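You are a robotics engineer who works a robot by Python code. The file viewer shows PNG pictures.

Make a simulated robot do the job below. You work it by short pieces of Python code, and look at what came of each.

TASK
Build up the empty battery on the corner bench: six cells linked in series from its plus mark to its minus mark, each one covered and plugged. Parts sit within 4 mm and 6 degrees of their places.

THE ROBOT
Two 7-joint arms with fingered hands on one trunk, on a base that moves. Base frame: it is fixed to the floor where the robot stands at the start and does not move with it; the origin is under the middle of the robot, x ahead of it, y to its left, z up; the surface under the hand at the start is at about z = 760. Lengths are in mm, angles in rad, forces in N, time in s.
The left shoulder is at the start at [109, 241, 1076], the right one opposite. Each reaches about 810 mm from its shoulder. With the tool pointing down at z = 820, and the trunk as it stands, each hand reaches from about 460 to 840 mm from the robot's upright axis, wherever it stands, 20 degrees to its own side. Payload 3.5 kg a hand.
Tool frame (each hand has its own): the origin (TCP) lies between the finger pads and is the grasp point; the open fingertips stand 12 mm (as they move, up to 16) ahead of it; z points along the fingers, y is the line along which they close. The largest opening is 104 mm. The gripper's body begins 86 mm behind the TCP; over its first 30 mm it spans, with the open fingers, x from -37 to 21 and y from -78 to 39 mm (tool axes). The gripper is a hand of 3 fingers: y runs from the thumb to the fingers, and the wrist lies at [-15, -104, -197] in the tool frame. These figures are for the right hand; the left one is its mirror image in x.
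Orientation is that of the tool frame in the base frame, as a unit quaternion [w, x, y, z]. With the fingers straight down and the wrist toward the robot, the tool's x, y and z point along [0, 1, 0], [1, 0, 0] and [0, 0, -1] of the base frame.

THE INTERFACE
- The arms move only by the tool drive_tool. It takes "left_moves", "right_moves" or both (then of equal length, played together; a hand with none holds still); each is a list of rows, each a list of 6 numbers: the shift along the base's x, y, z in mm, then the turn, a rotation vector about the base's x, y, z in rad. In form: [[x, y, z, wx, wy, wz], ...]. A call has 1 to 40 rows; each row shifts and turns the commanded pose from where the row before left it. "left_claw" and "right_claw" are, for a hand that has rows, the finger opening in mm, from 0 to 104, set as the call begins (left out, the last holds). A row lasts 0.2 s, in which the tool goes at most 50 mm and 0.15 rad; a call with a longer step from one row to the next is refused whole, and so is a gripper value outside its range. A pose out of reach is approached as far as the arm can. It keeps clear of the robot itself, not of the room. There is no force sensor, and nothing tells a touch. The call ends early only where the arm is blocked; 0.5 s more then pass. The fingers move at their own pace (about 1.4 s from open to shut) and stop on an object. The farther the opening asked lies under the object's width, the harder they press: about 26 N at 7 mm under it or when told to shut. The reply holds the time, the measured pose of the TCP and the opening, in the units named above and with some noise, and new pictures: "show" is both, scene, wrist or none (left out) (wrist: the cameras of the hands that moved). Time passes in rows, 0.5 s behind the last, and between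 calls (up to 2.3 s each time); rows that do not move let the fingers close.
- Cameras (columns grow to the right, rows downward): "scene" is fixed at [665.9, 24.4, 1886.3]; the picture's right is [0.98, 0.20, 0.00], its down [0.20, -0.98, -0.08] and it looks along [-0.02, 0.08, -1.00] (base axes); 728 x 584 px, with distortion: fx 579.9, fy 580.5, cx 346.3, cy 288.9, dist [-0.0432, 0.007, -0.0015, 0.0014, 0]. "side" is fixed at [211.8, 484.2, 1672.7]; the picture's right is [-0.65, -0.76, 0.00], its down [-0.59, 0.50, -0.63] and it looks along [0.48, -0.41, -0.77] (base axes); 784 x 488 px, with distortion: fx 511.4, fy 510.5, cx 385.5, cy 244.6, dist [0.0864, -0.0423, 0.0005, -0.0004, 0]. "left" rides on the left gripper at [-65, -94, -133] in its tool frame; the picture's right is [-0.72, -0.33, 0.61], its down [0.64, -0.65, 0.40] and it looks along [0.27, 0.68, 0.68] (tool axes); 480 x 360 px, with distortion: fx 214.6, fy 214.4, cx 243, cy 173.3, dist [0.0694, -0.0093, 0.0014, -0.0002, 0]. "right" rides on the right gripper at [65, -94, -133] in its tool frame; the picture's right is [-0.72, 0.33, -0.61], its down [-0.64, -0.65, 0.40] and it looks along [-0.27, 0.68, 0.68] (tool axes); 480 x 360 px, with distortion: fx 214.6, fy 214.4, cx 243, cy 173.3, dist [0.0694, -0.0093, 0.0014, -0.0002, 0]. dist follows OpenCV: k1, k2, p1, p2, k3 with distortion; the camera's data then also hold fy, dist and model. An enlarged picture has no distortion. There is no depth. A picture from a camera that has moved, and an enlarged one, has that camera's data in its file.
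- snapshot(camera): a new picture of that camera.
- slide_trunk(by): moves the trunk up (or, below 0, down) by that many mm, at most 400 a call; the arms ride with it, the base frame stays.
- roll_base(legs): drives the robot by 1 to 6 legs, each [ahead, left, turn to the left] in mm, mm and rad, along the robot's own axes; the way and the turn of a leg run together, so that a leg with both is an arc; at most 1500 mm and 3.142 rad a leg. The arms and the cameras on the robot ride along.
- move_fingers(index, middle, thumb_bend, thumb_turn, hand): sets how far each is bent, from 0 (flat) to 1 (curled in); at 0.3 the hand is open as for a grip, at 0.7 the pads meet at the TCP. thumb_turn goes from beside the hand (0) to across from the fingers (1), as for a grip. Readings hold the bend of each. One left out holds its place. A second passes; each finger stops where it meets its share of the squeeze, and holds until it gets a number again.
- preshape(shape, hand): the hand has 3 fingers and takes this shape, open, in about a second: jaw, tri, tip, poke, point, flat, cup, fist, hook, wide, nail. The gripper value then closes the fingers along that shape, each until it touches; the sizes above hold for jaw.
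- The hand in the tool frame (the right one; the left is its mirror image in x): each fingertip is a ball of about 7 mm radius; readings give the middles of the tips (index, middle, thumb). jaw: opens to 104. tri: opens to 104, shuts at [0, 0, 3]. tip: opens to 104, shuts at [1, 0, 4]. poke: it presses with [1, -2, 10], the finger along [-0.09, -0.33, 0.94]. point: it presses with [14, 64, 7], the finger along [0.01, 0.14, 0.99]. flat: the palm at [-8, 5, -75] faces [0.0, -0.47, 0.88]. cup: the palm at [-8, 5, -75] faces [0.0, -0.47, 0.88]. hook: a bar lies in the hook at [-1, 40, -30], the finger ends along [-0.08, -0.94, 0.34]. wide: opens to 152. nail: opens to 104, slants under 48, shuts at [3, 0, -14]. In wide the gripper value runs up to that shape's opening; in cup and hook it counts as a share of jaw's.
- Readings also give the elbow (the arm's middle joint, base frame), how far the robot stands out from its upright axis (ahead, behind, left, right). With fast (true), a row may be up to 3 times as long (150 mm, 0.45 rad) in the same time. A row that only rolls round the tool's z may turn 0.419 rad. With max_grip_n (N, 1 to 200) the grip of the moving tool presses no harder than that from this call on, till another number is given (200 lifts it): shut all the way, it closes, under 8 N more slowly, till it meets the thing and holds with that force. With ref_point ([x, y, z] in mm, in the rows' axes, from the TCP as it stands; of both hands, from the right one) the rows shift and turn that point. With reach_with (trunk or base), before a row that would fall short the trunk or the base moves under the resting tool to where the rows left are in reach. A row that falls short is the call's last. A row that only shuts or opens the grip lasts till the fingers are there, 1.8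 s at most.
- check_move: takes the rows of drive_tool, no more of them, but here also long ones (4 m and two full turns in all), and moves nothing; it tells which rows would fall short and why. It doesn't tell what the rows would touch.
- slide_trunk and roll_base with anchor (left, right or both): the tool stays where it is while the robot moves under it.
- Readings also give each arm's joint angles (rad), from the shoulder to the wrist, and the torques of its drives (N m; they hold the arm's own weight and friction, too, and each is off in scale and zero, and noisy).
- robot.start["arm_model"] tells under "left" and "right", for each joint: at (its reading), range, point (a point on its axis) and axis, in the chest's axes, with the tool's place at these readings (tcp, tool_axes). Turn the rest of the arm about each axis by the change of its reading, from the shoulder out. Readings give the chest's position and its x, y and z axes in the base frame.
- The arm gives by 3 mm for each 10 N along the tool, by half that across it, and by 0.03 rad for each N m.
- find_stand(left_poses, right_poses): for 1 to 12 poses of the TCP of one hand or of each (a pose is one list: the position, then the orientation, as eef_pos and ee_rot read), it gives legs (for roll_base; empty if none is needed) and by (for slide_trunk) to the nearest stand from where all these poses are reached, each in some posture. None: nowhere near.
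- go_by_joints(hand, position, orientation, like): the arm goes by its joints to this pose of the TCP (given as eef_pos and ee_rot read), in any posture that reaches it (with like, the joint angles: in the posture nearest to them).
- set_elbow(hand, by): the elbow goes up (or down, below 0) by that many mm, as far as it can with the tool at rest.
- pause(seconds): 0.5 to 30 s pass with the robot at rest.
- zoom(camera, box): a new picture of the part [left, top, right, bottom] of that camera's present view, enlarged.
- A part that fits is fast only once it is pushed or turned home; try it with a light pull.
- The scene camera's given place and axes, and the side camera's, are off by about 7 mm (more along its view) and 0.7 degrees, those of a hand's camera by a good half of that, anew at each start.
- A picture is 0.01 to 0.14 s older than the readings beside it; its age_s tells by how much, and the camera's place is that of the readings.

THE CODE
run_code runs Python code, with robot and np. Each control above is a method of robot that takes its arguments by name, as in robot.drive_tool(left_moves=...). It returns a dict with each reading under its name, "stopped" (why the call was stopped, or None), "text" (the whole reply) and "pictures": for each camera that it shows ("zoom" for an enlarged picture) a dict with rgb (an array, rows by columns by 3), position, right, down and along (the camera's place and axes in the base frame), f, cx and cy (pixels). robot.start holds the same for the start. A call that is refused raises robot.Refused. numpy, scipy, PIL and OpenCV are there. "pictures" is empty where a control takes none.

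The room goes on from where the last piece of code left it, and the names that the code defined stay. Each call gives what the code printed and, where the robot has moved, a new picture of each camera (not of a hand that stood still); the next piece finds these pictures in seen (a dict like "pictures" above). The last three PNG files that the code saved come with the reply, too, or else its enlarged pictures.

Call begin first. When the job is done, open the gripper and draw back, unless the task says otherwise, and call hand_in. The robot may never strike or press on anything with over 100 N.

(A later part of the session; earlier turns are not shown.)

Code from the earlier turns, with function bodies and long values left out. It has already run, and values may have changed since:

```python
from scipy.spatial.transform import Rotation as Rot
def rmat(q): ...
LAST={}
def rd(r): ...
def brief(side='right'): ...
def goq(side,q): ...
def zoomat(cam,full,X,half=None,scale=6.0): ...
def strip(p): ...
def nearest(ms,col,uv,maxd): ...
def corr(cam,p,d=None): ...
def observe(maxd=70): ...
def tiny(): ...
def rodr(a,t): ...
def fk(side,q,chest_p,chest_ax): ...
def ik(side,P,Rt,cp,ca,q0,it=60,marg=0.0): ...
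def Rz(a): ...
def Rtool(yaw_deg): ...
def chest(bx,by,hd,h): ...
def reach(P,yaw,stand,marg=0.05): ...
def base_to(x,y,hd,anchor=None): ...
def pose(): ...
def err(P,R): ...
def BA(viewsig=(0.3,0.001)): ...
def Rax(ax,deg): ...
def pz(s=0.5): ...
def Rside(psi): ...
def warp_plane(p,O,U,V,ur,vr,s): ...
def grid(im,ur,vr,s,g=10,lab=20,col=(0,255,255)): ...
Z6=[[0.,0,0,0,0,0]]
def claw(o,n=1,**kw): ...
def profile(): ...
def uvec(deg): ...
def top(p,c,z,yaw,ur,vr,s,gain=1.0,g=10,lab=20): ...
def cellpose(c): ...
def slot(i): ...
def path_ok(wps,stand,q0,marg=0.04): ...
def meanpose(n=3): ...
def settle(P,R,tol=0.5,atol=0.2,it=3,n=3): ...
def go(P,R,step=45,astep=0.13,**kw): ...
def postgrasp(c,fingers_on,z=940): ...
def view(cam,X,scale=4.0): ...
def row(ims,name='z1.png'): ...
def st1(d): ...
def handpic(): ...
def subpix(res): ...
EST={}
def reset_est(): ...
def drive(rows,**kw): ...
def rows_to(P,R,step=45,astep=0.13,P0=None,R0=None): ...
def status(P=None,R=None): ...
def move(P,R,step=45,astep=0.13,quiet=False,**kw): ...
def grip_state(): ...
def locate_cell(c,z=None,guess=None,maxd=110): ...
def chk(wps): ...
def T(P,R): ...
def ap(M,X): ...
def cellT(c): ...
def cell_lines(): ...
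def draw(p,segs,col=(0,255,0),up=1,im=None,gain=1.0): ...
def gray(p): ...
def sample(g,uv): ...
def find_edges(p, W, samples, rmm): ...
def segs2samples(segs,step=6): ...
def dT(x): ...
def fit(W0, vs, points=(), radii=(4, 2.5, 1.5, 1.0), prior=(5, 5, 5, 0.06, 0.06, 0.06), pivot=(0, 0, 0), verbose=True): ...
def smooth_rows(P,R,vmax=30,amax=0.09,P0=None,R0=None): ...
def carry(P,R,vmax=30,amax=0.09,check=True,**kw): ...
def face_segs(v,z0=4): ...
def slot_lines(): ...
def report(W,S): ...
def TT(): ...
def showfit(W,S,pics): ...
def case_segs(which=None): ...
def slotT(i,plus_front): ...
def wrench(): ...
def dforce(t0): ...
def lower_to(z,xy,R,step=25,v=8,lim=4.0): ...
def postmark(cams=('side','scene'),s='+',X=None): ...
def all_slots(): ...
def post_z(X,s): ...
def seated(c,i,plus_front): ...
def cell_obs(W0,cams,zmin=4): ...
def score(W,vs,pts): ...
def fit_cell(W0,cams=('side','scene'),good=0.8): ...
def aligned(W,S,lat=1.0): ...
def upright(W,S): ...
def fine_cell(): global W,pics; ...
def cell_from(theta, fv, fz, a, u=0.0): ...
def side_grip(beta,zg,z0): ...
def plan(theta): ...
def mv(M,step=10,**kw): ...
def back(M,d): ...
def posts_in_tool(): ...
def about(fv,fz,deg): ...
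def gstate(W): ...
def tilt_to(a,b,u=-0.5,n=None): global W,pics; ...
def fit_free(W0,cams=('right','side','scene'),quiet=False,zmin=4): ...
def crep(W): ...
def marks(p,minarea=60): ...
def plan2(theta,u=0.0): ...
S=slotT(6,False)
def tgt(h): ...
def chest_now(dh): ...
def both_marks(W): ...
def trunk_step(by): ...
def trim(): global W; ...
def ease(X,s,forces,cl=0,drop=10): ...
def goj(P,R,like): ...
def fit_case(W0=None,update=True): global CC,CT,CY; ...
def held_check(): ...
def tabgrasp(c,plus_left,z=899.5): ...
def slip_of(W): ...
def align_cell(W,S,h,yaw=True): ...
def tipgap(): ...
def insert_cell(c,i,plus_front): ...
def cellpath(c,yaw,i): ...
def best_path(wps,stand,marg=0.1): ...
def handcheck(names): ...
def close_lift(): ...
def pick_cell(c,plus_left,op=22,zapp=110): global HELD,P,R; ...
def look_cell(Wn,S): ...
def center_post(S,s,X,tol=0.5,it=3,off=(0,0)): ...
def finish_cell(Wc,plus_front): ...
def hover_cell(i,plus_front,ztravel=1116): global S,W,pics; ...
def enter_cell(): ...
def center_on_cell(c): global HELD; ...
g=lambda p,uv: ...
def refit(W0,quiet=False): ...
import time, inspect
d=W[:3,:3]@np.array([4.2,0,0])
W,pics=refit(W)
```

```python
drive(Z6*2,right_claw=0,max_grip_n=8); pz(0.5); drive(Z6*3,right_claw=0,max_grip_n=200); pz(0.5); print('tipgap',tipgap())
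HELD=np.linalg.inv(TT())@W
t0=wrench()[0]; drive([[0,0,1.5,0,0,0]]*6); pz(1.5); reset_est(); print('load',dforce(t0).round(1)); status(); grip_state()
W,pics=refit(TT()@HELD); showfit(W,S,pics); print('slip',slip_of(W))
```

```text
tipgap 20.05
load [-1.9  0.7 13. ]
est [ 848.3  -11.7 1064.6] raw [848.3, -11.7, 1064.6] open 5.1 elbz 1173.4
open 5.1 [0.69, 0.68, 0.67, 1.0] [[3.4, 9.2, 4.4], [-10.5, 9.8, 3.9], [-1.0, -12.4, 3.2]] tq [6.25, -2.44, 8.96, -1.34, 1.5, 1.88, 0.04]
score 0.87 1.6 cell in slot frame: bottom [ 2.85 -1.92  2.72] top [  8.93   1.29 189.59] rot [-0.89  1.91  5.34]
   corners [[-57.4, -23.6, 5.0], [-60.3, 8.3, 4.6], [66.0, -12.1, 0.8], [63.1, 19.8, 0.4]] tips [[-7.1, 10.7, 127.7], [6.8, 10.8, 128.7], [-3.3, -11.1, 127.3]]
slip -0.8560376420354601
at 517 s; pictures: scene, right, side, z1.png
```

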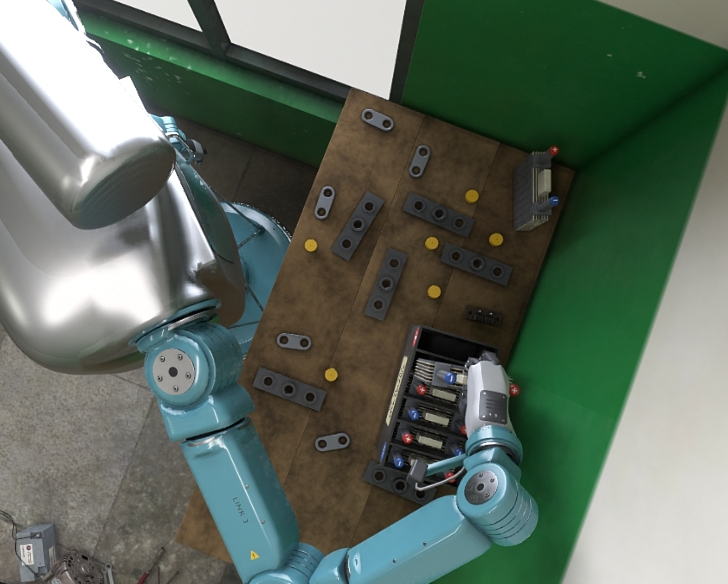

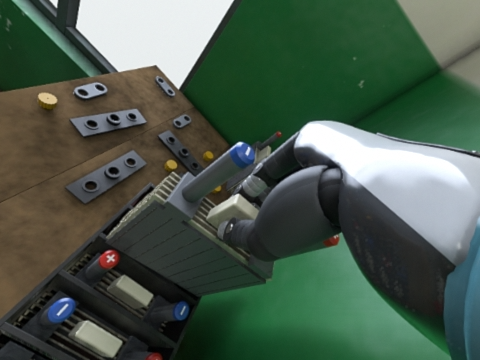

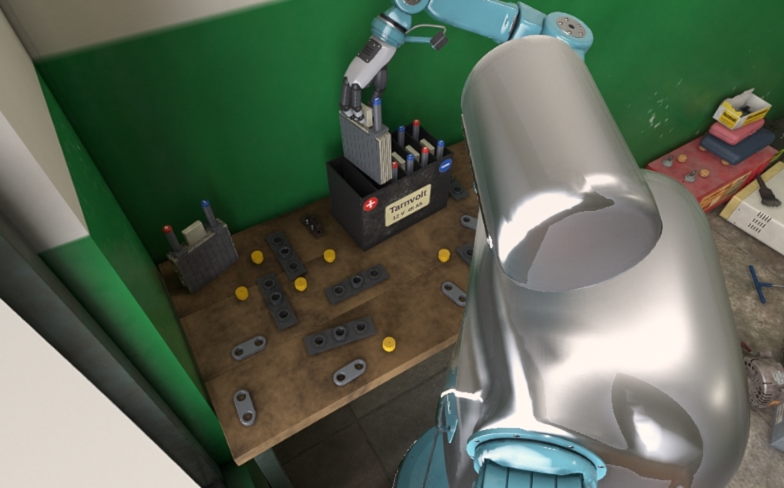

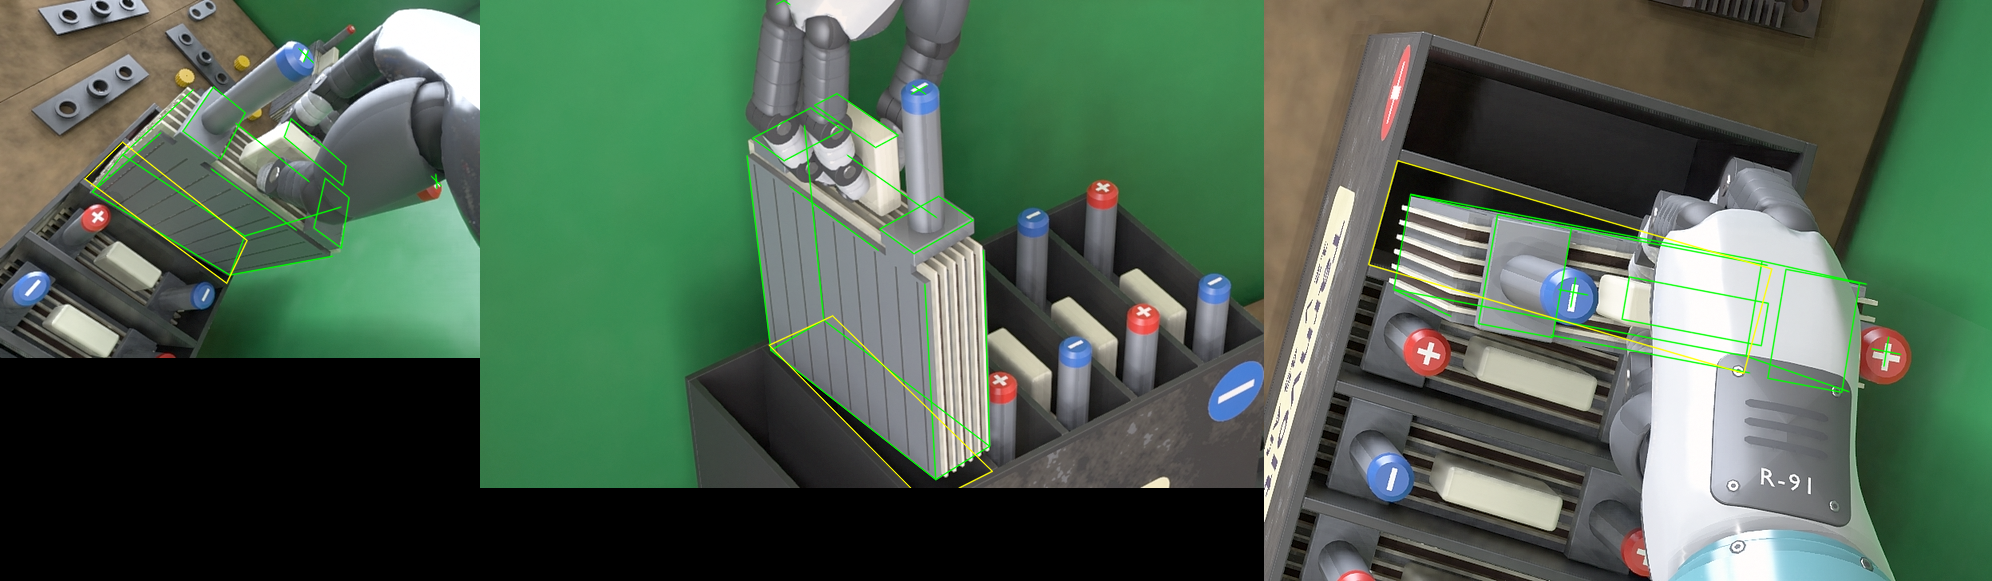

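```python
HELD=np.linalg.inv(TT())@W
drive([[0,0,1.5,0,0,0]]*3); pz(1.5); reset_est(); status()
W,pics=refit(TT()@HELD); showfit(W,S,pics); print('slip',slip_of(W))
```

```text
est [ 846.9  -12.3 1068.4] raw [846.9, -12.3, 1068.4] open 4.5 elbz 1174.8
score 0.89 1.8 cell in slot frame: bottom [ 4.26 -2.77  4.29] top [ 10.65   2.5  191.11] rot [-1.36  2.15 14.21]
   corners [[-51.9, -33.5, 7.1], [-59.7, -2.4, 6.5], [68.3, -3.1, 2.1], [60.4, 27.9, 1.5]] tips [[-13.8, 10.9, 130.6], [6.6, 10.8, 129.5], [-5.4, -9.7, 130.2]]
slip 2.316322267736922
at 519 s; pictures: scene, right, side, z1.png
```

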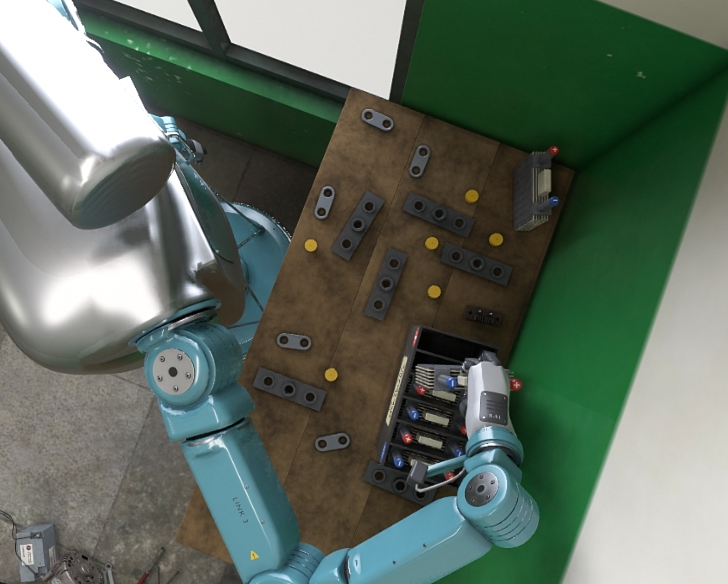

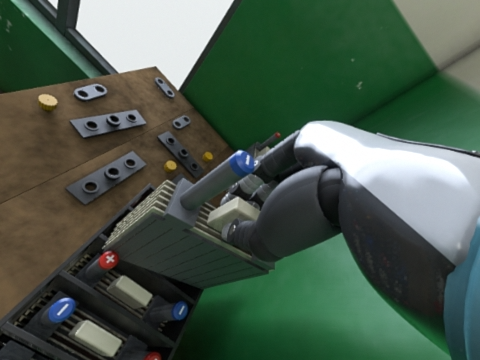

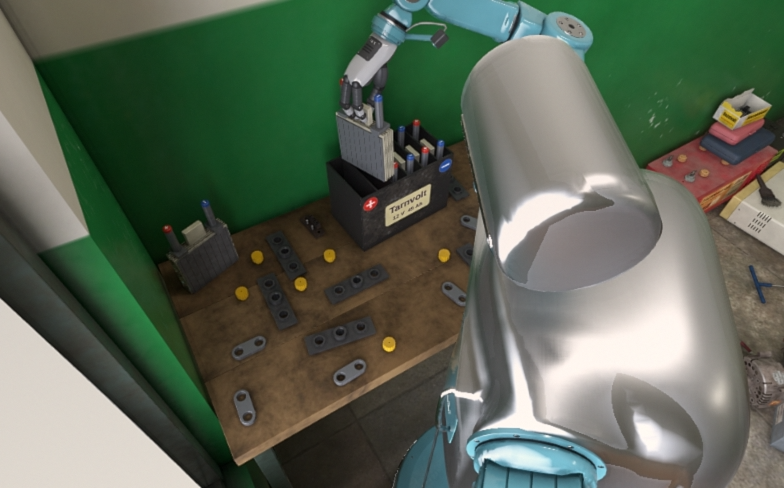

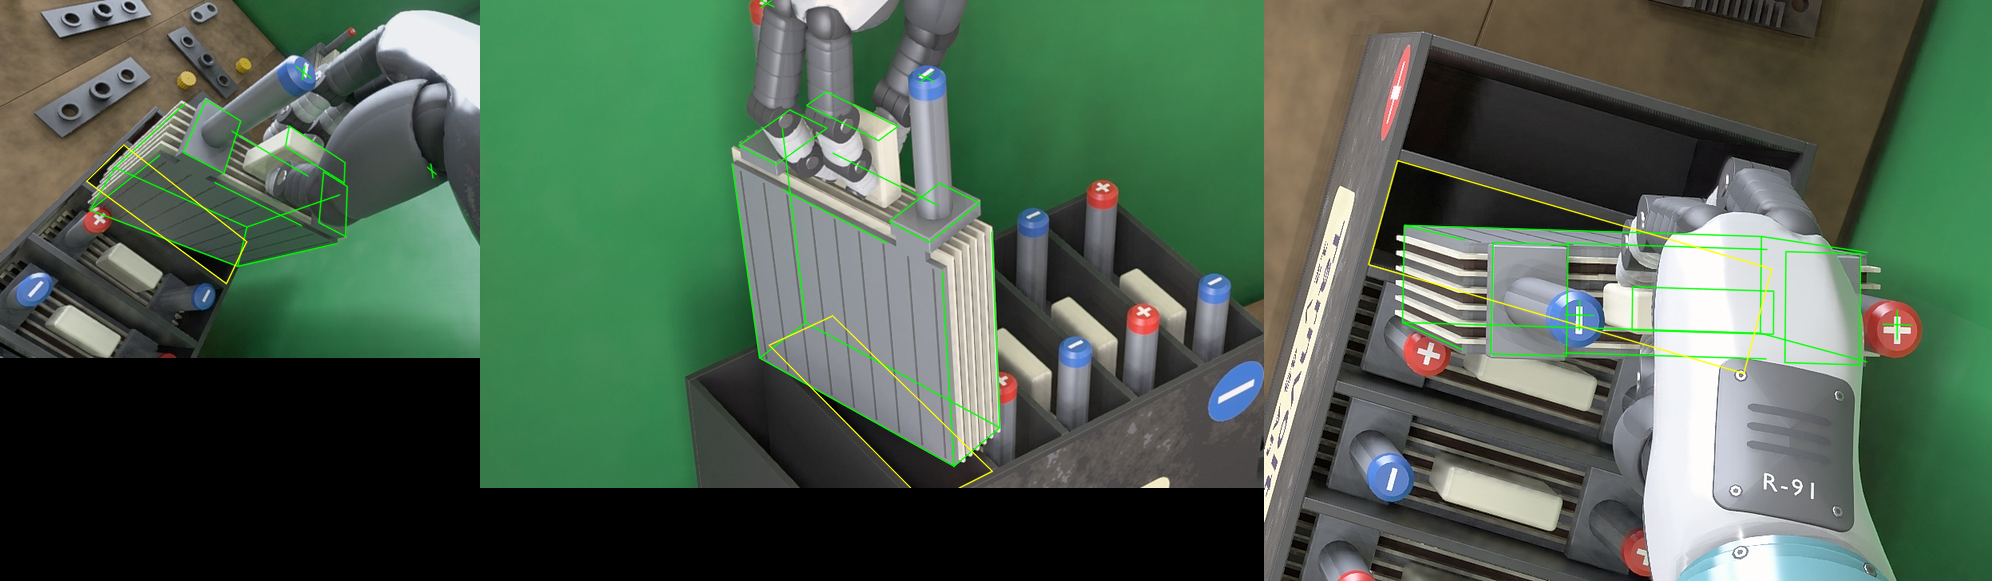

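```python
grip_state(); pz(0.5); grip_state(); W,pics=refit(W); showfit(W,S,pics); print('slip',slip_of(W))
```

```text
open 4.5 [0.69, 0.66, 0.67, 1.0] [[8.4, 8.2, 3.5], [-11.6, 11.6, 5.5], [-3.6, -10.5, 2.5]] tq [6.46, -2.19, 9.24, -1.39, 1.47, 1.77, 0.08]
open 4.1 [0.69, 0.66, 0.67, 1.0] [[8.4, 8.2, 3.5], [-11.3, 11.4, 4.6], [-3.6, -10.5, 2.5]] tq [6.27, -2.73, 8.99, -1.57, 1.48, 1.84, 0.04]
score 0.90 1.6 cell in slot frame: bottom [ 3.42 -3.31  4.36] top [ 10.23   1.98 191.16] rot [-1.37  2.27 13.39]
   corners [[-53.1, -33.2, 7.3], [-60.6, -2.1, 6.7], [67.4, -4.6, 2.1], [60.0, 26.6, 1.5]] tips [[-13.3, 11.1, 130.5], [6.7, 11.0, 130.4], [-4.6, -9.4, 130.2]]
slip 2.2364305482887517
at 520 s; pictures: scene, side, z1.png
```

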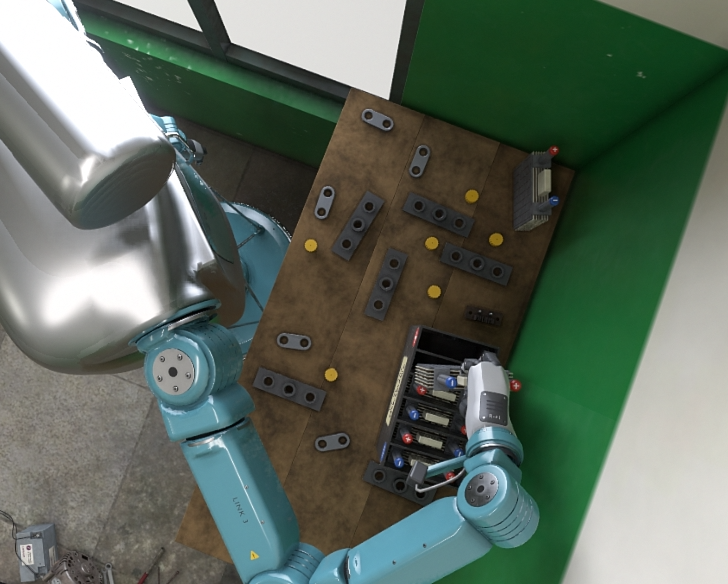

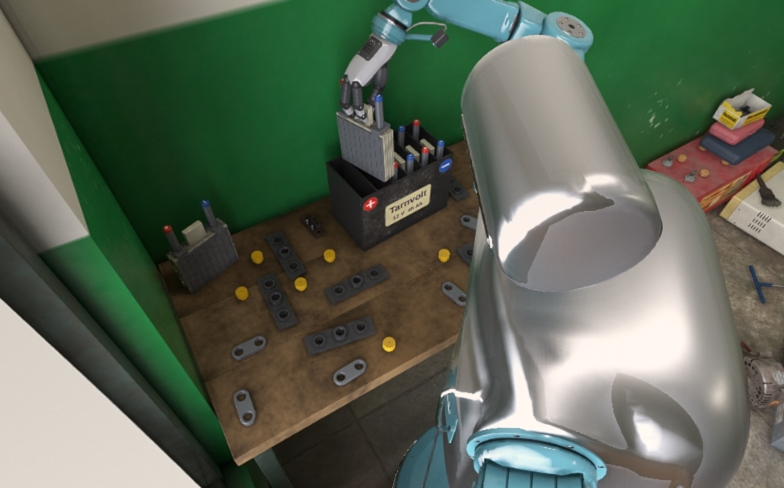

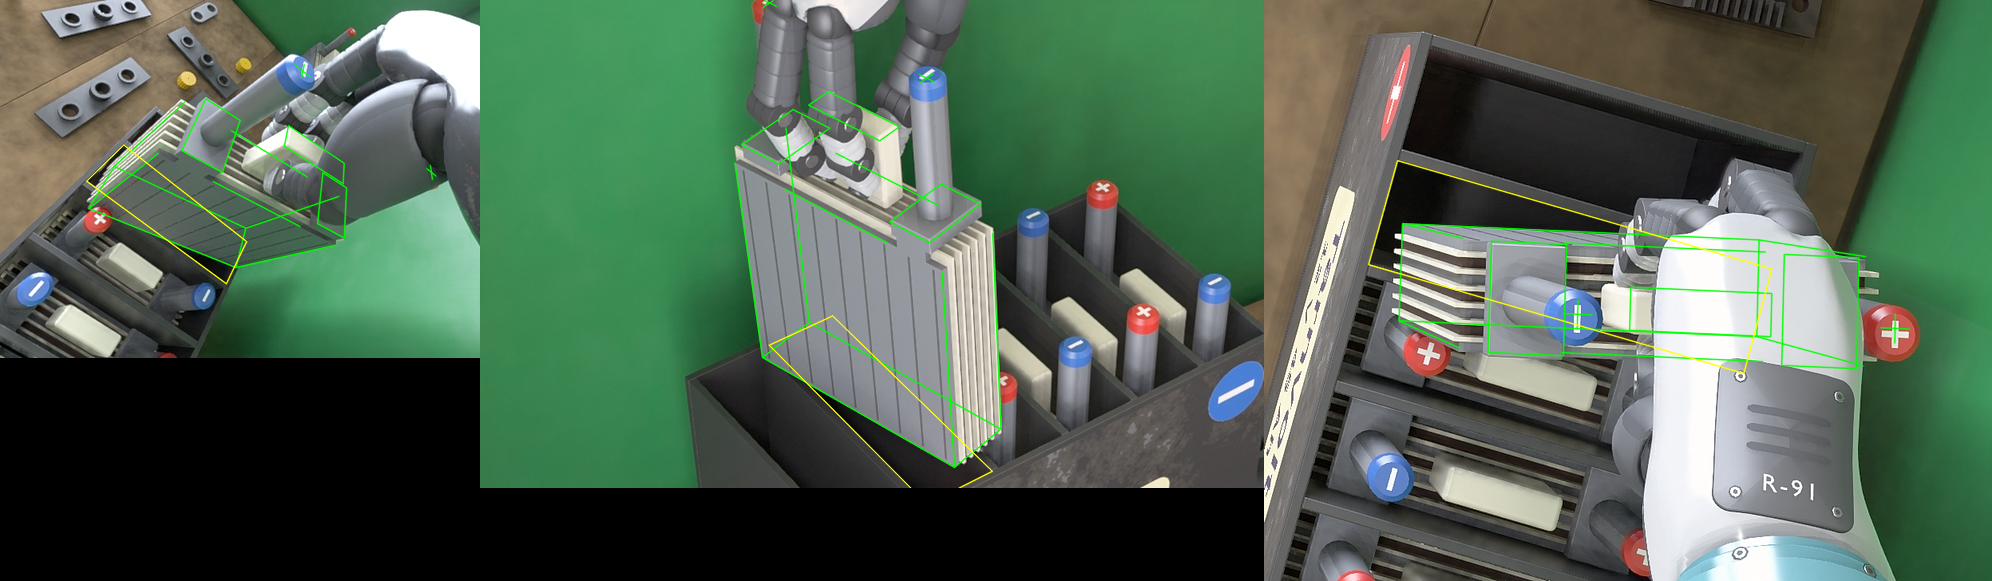

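```python
def adjust_cell(W,rot_deg,foot,vmax=3,amax=0.012,wait=1.0):
    # rotate (slot axes) about the grip point and put the foot at 'foot' (slot frame)
    Rr=S[:3,:3]@Rot.from_rotvec(np.radians(rot_deg)).as_matrix()@S[:3,:3].T
    Wn=T(ap(S,foot),Rr@W[:3,:3]); G=Wn@np.linalg.inv(W)@TT()
    drive(smooth_rows(G[:3,3],G[:3,:3],vmax=vmax,amax=amax)); pz(wait); status(G[:3,3],G[:3,:3])
    W2,pics=refit(Wn); print('slip',round(slip_of(W2),1),LAST['right_fingertips']); return W2,pics
W,pics=adjust_cell(W,[0.5,-1.2,-8],[1.5,-1.0,6]); showfit(W,S,pics)
```

```text
est [ 842.3  -10.8 1070.6] err [ 0.5  0.4 -0.6] [ 0.05  0.13 -0.22] raw [844.2, -11.4, 1070.9] open 4.1 elbz 1166.9
score 0.91 2.3 cell in slot frame: bottom [-3.22 -1.95  4.29] top [  4.67   1.05 191.09] rot [-0.99  2.39 -3.54]
   corners [[-66.0, -14.1, 7.1], [-64.1, 17.9, 6.5], [57.6, -21.8, 2.0], [59.6, 10.2, 1.4]] tips [[-10.4, 10.9, 132.7], [5.9, 10.2, 133.1], [-4.0, -11.1, 131.9]]
slip 4.6 [[5.0, 9.8, 3.8], [-11.3, 9.2, 4.3], [-1.6, -12.2, 2.9]]
at 525 s; pictures: scene, right, side, z1.png
```

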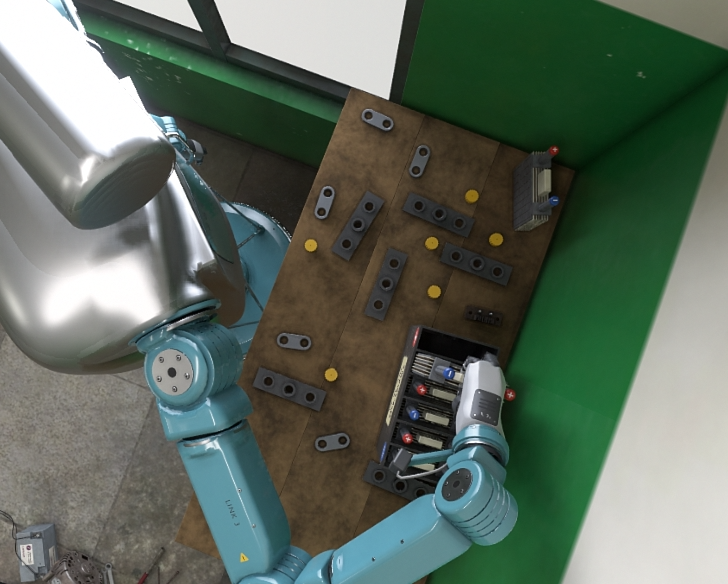

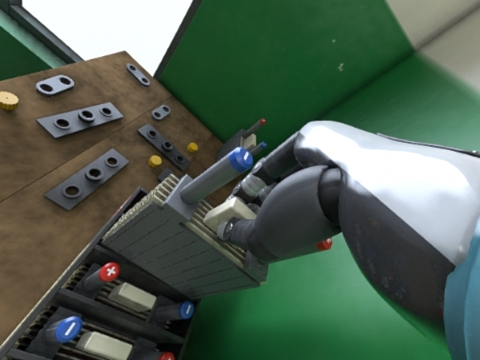

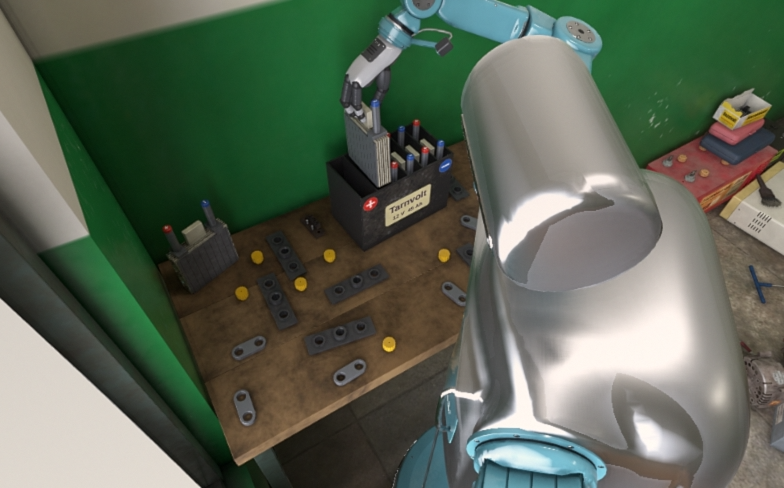

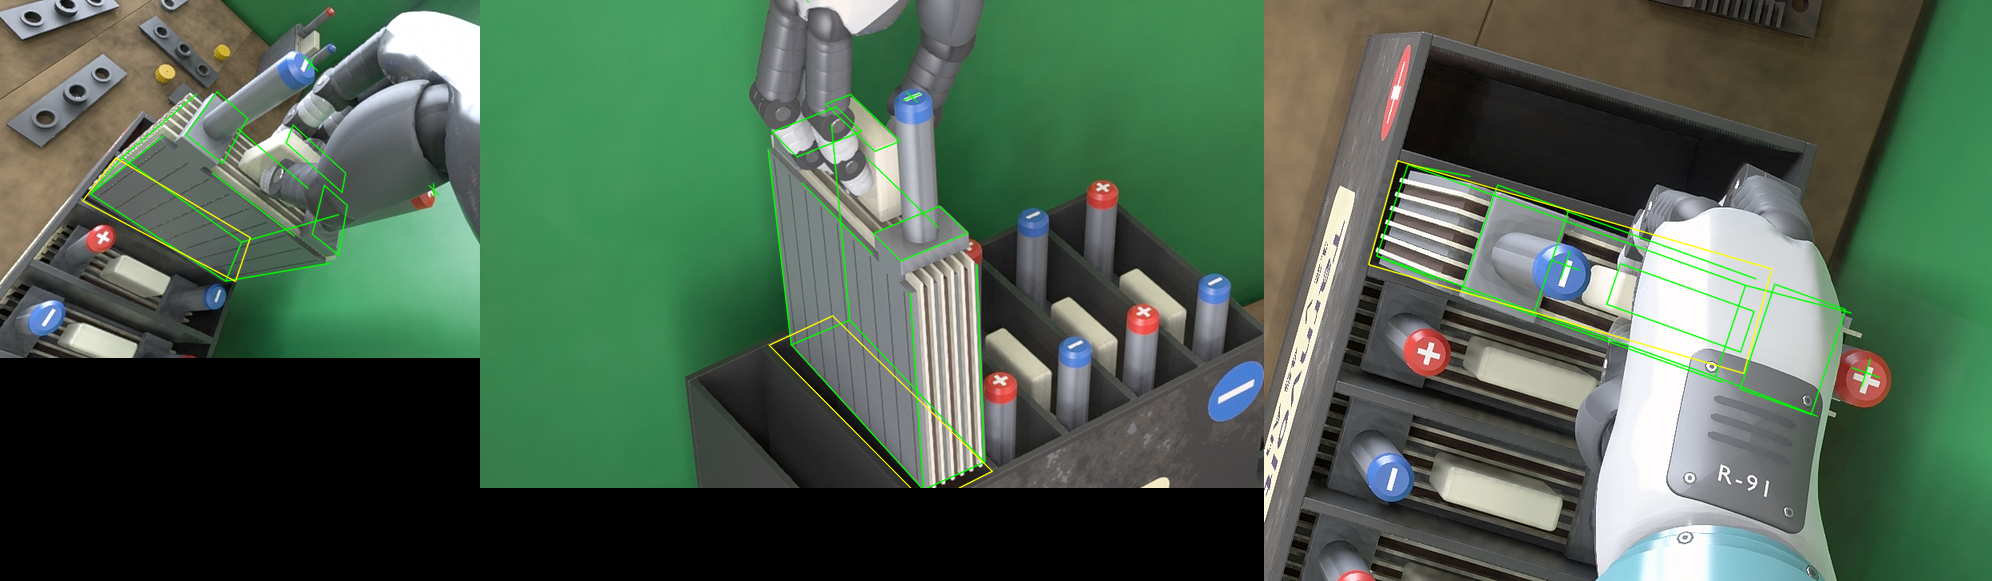

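```python
W,pics=adjust_cell(W,[0.3,0,3.0],[-0.5,-0.3,4.8],vmax=2,amax=0.01); showfit(W,S,pics)
```

```text
est [ 845.   -10.3 1071.2] err [-0.1  0.2 -0. ] [ 0.01 -0.02  0.14] raw [845.0, -10.5, 1071.4] open 4.1 elbz 1171.6
score 0.97 1.7 cell in slot frame: bottom [-1.98 -0.24  3.49] top [  8.68   0.93 190.18] rot [-0.35  3.27  0.25]
   corners [[-63.8, -16.5, 7.1], [-64.0, 15.5, 6.9], [60.0, -16.0, 0.0], [59.8, 16.0, -0.1]] tips [[-10.8, 11.7, 133.8], [5.5, 10.7, 134.5], [-4.7, -10.5, 133.3]]
slip 6.0 [[5.0, 9.8, 3.8], [-11.3, 9.2, 4.3], [-1.6, -12.2, 2.9]]
at 527 s; pictures: scene, side, z1.png
```

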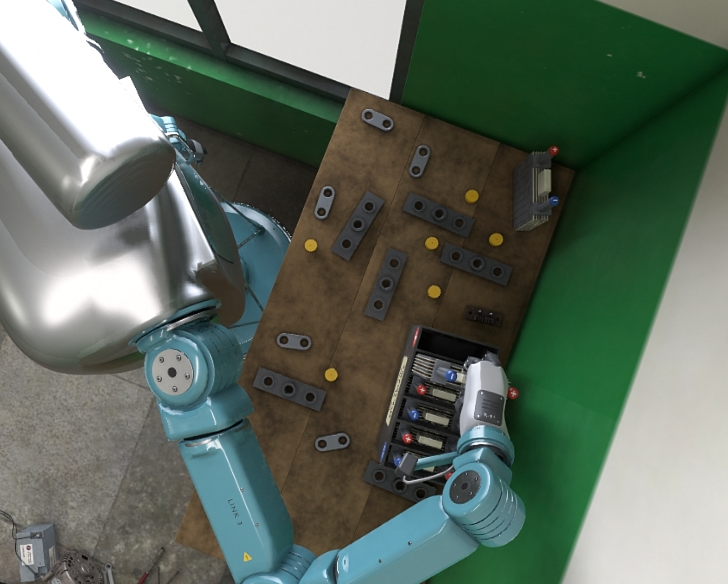

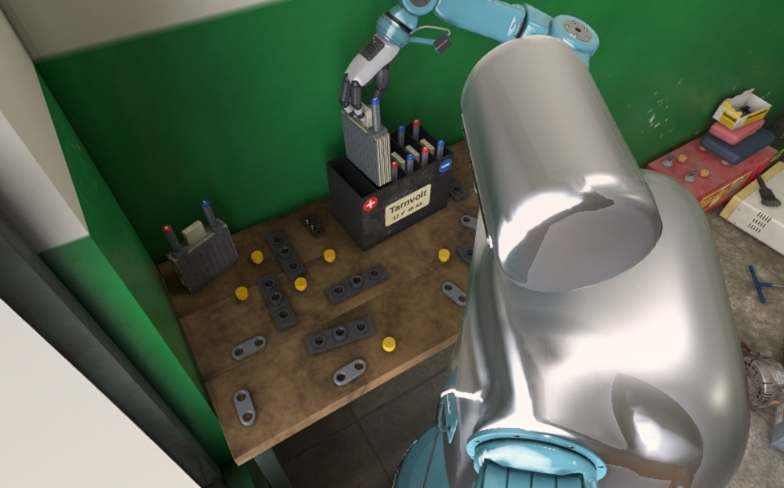

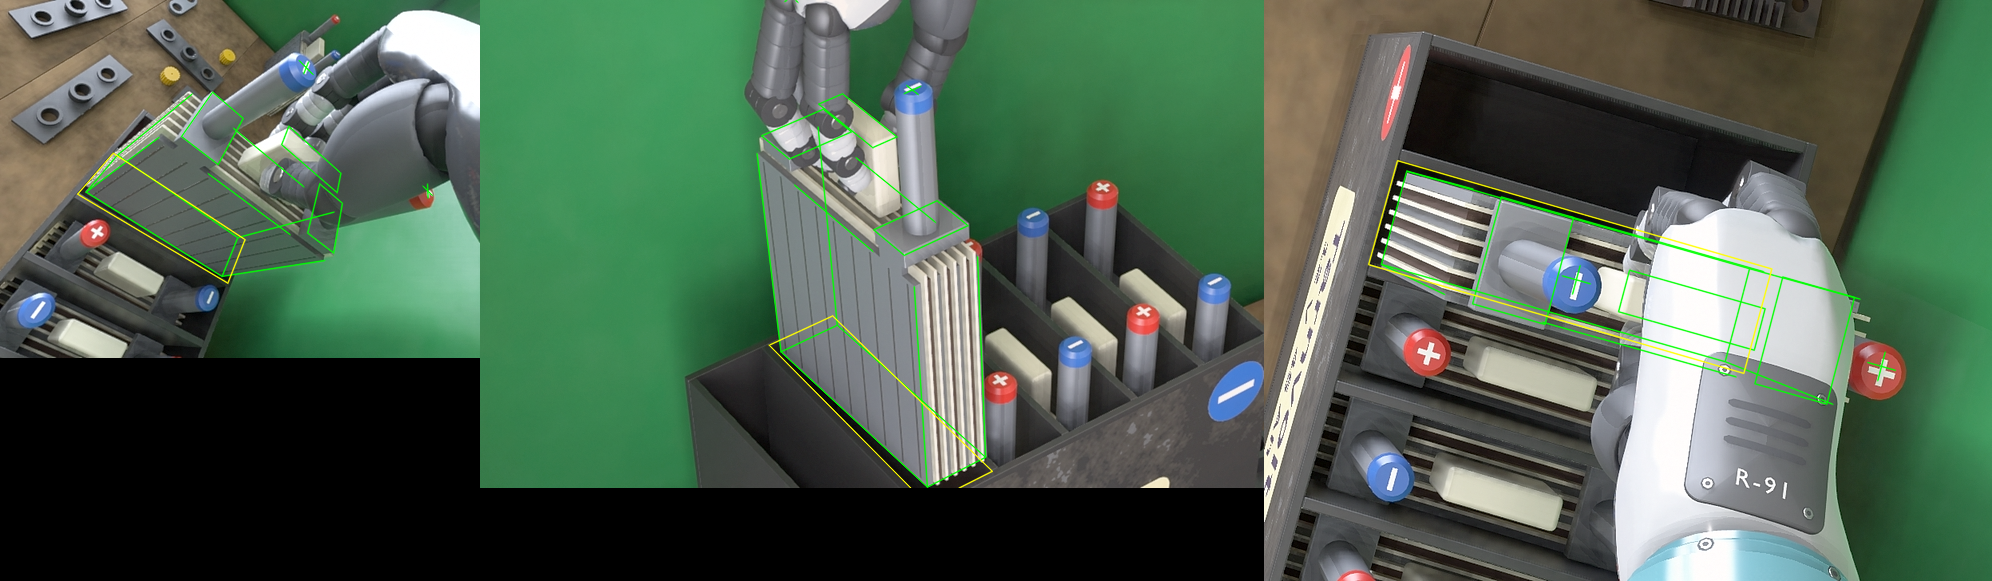

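```python
t0=wrench()[0]; z0=EST['P'][2]; du=S[:3,0]
drive([[float(du[0]*0.8),float(du[1]*0.8),-1.5,0,0,0]]*2); print(dforce(t0).round(1))
for j in range(3):
    drive([[0,0,-2,0,0,0]]*2); f=dforce(t0); print(f.round(1),EST['P'].round(1))
    if f[2]<-4.5: print('caught'); break
W,pics=refit(T([0,0,EST['P'][2]-z0]+du*1.6,np.eye(3))@W); showfit(W,S,pics); grip_state()
```

```text
[ 0.5  0.7 -0.5]
[-1.  -0.4 -0.2] [ 847.2  -10.1 1064.2]
[-1.2 -1.  -0.1] [ 847.5  -10.2 1060.3]
[-1.6 -1.1  0.4] [ 847.3  -10.4 1056.4]
score 0.80 1.0 cell in slot frame: bottom [ -0.13  -0.59 -11.52] top [ 10.97   0.78 175.14] rot [-0.41  3.41  0.41]
   corners [[-61.9, -17.0, -7.7], [-62.1, 15.0, -7.9], [61.9, -16.2, -15.1], [61.6, 15.8, -15.3]] tips [[-10.6, 12.1, 134.1], [5.7, 11.0, 134.8], [-4.7, -10.1, 133.5]]
open 4.1 [0.69, 0.68, 0.67, 1.0] [[5.0, 9.8, 3.8], [-11.3, 9.2, 4.3], [-1.6, -12.2, 2.9]] tq [5.71, -2.17, 9.06, -0.95, 1.34, 2.25, 0.02]
at 530 s; pictures: scene, right, side, z1.png
```

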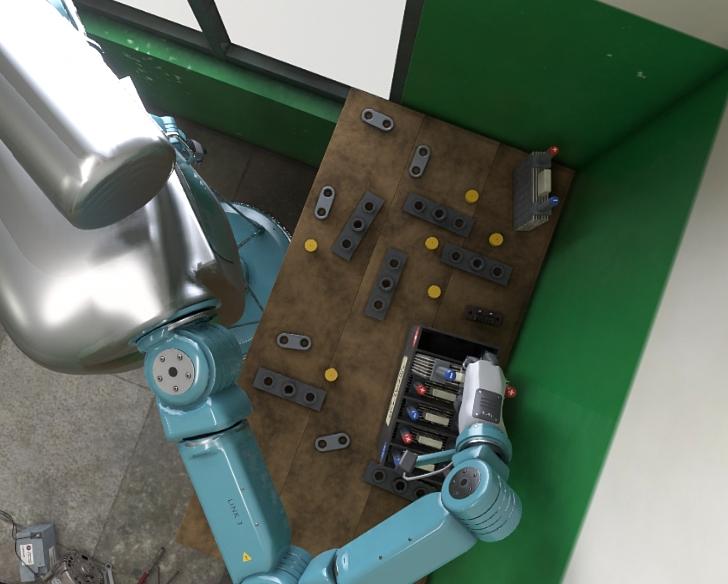

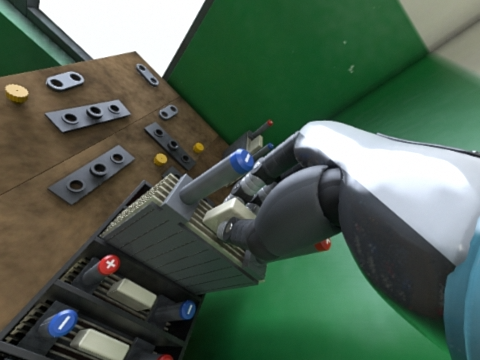

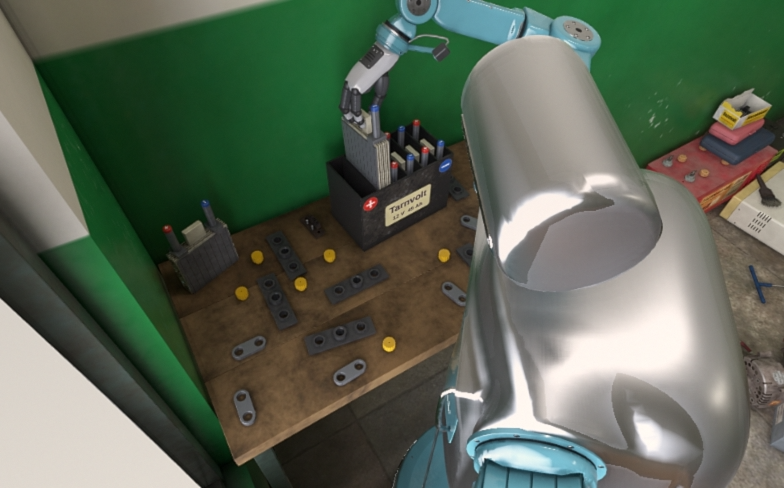

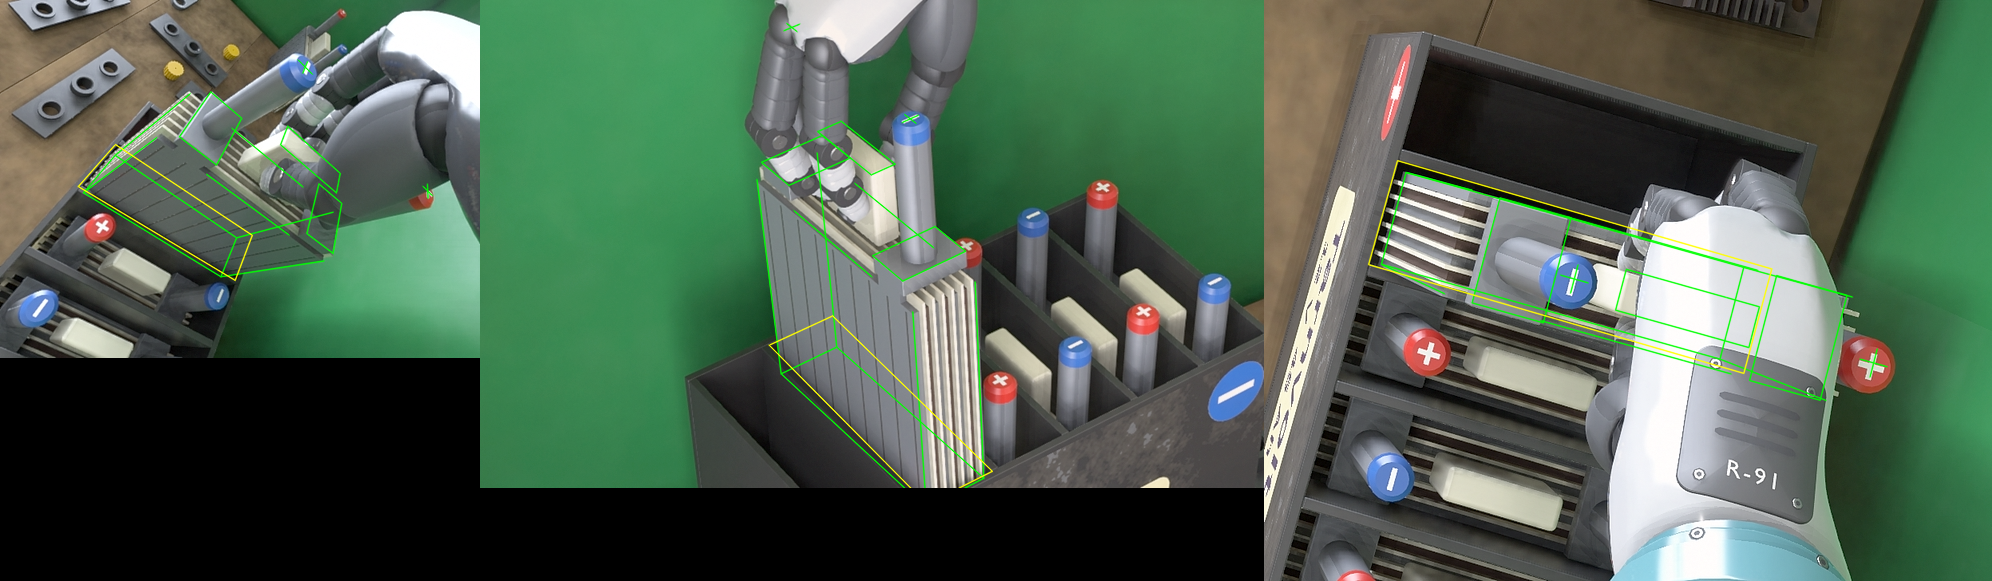

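```python
t0=wrench()[0]
W,pics=adjust_cell(W,[0.3,-3.0,-0.3],[0,0,-32],vmax=4,amax=0.012,wait=0.5); print(dforce(t0).round(1)); showfit(W,S,pics)
```

```text
est [ 840.8   -9.6 1035.9] err [-0.6 -0.3 -0.1] [-0.11 -0.06 -0.07] raw [841.6, -9.1, 1036.2] open 4.0 elbz 1157.4
score 0.60 1.1 cell in slot frame: bottom [ -0.75   0.2  -32.01] top [  4.3    1.08 154.92] rot [-0.25  1.55  1.25]
   corners [[-62.4, -17.1, -30.3], [-63.1, 14.8, -30.4], [61.6, -14.4, -33.6], [60.9, 17.5, -33.8]] tips [[-12.3, 11.8, 134.0], [3.8, 11.3, 135.7], [-6.2, -10.2, 133.5]]
slip 6.5 [[5.5, 9.5, 3.8], [-10.7, 9.9, 3.6], [-1.6, -12.2, 2.9]]
[ 1.   2.1 -1.4]
at 533 s; pictures: scene, right, side, z1.png
```

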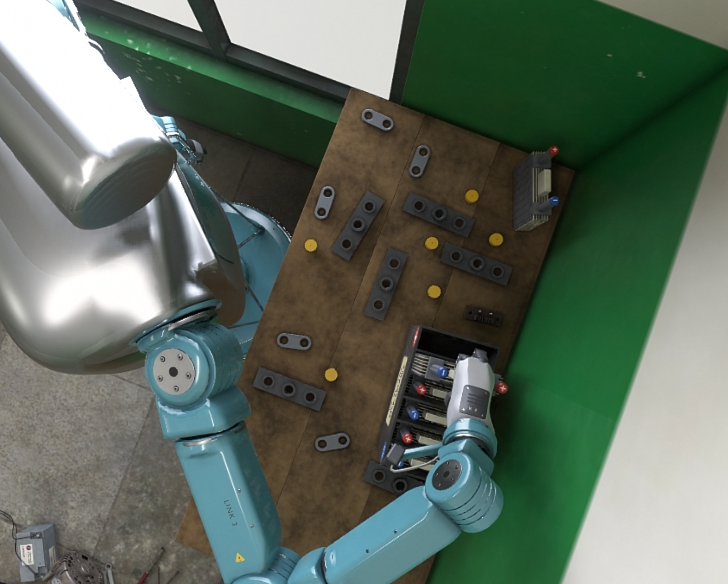

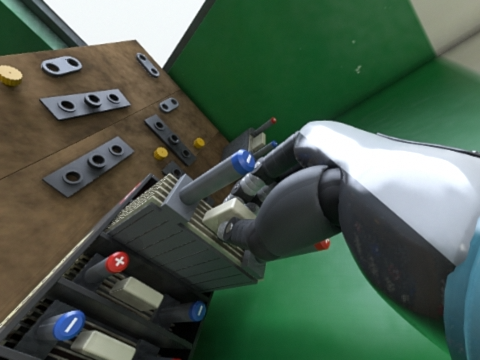

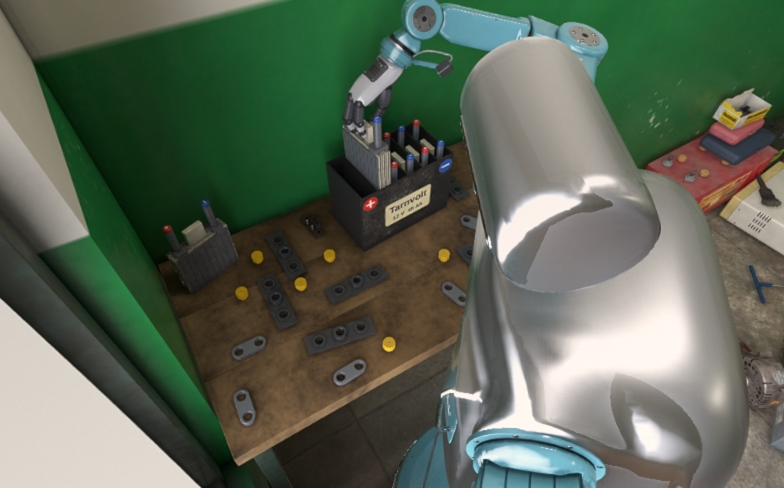

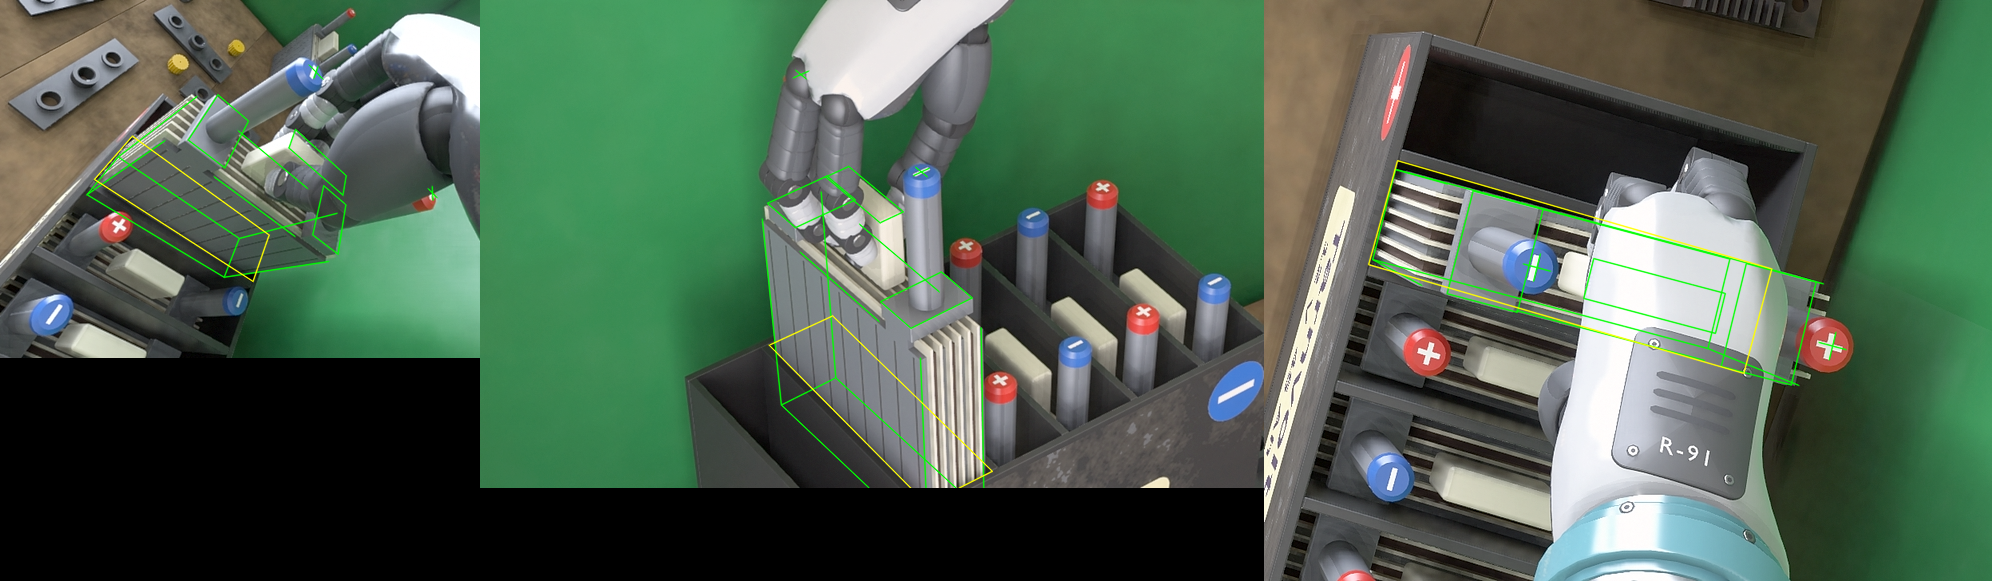

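```python
finish_cell(W,False)
vs,vd=seated('B',2,False); row([vs,vd])
```

```text
z [840.1  -9.9 995.4] dF [-2.7 -2.1  1.4]
z [840.5  -9.9 990.3] dF [-2.5 -2.   1.7]
post [ -1.73  -0.83 110.02] [0.25 0.25]
post [ -1.16   0.48 110.27] [0.36 0.36]
z [842.1  -9.5 942.8] dF [-5.1 -4.7  4.9]
post [ 0.26  0.92 62.39] [0.14 0.14]
post [ 0.6  -0.86 62.55] [0.14 0.14]
est [841.  -10.1 938.6] raw [839.7, -10.4, 938.7] open 3.3 elbz 1163.2
22.0:988.1 19.0:987.3 17.0:987.2 16.0:986.6 15.0:986.3 14.5:951.9 
not seen +
B slot 2 ['- [-44.63   0.53] z 956.4']
at 547 s; pictures: scene, right, side, z1.png
```

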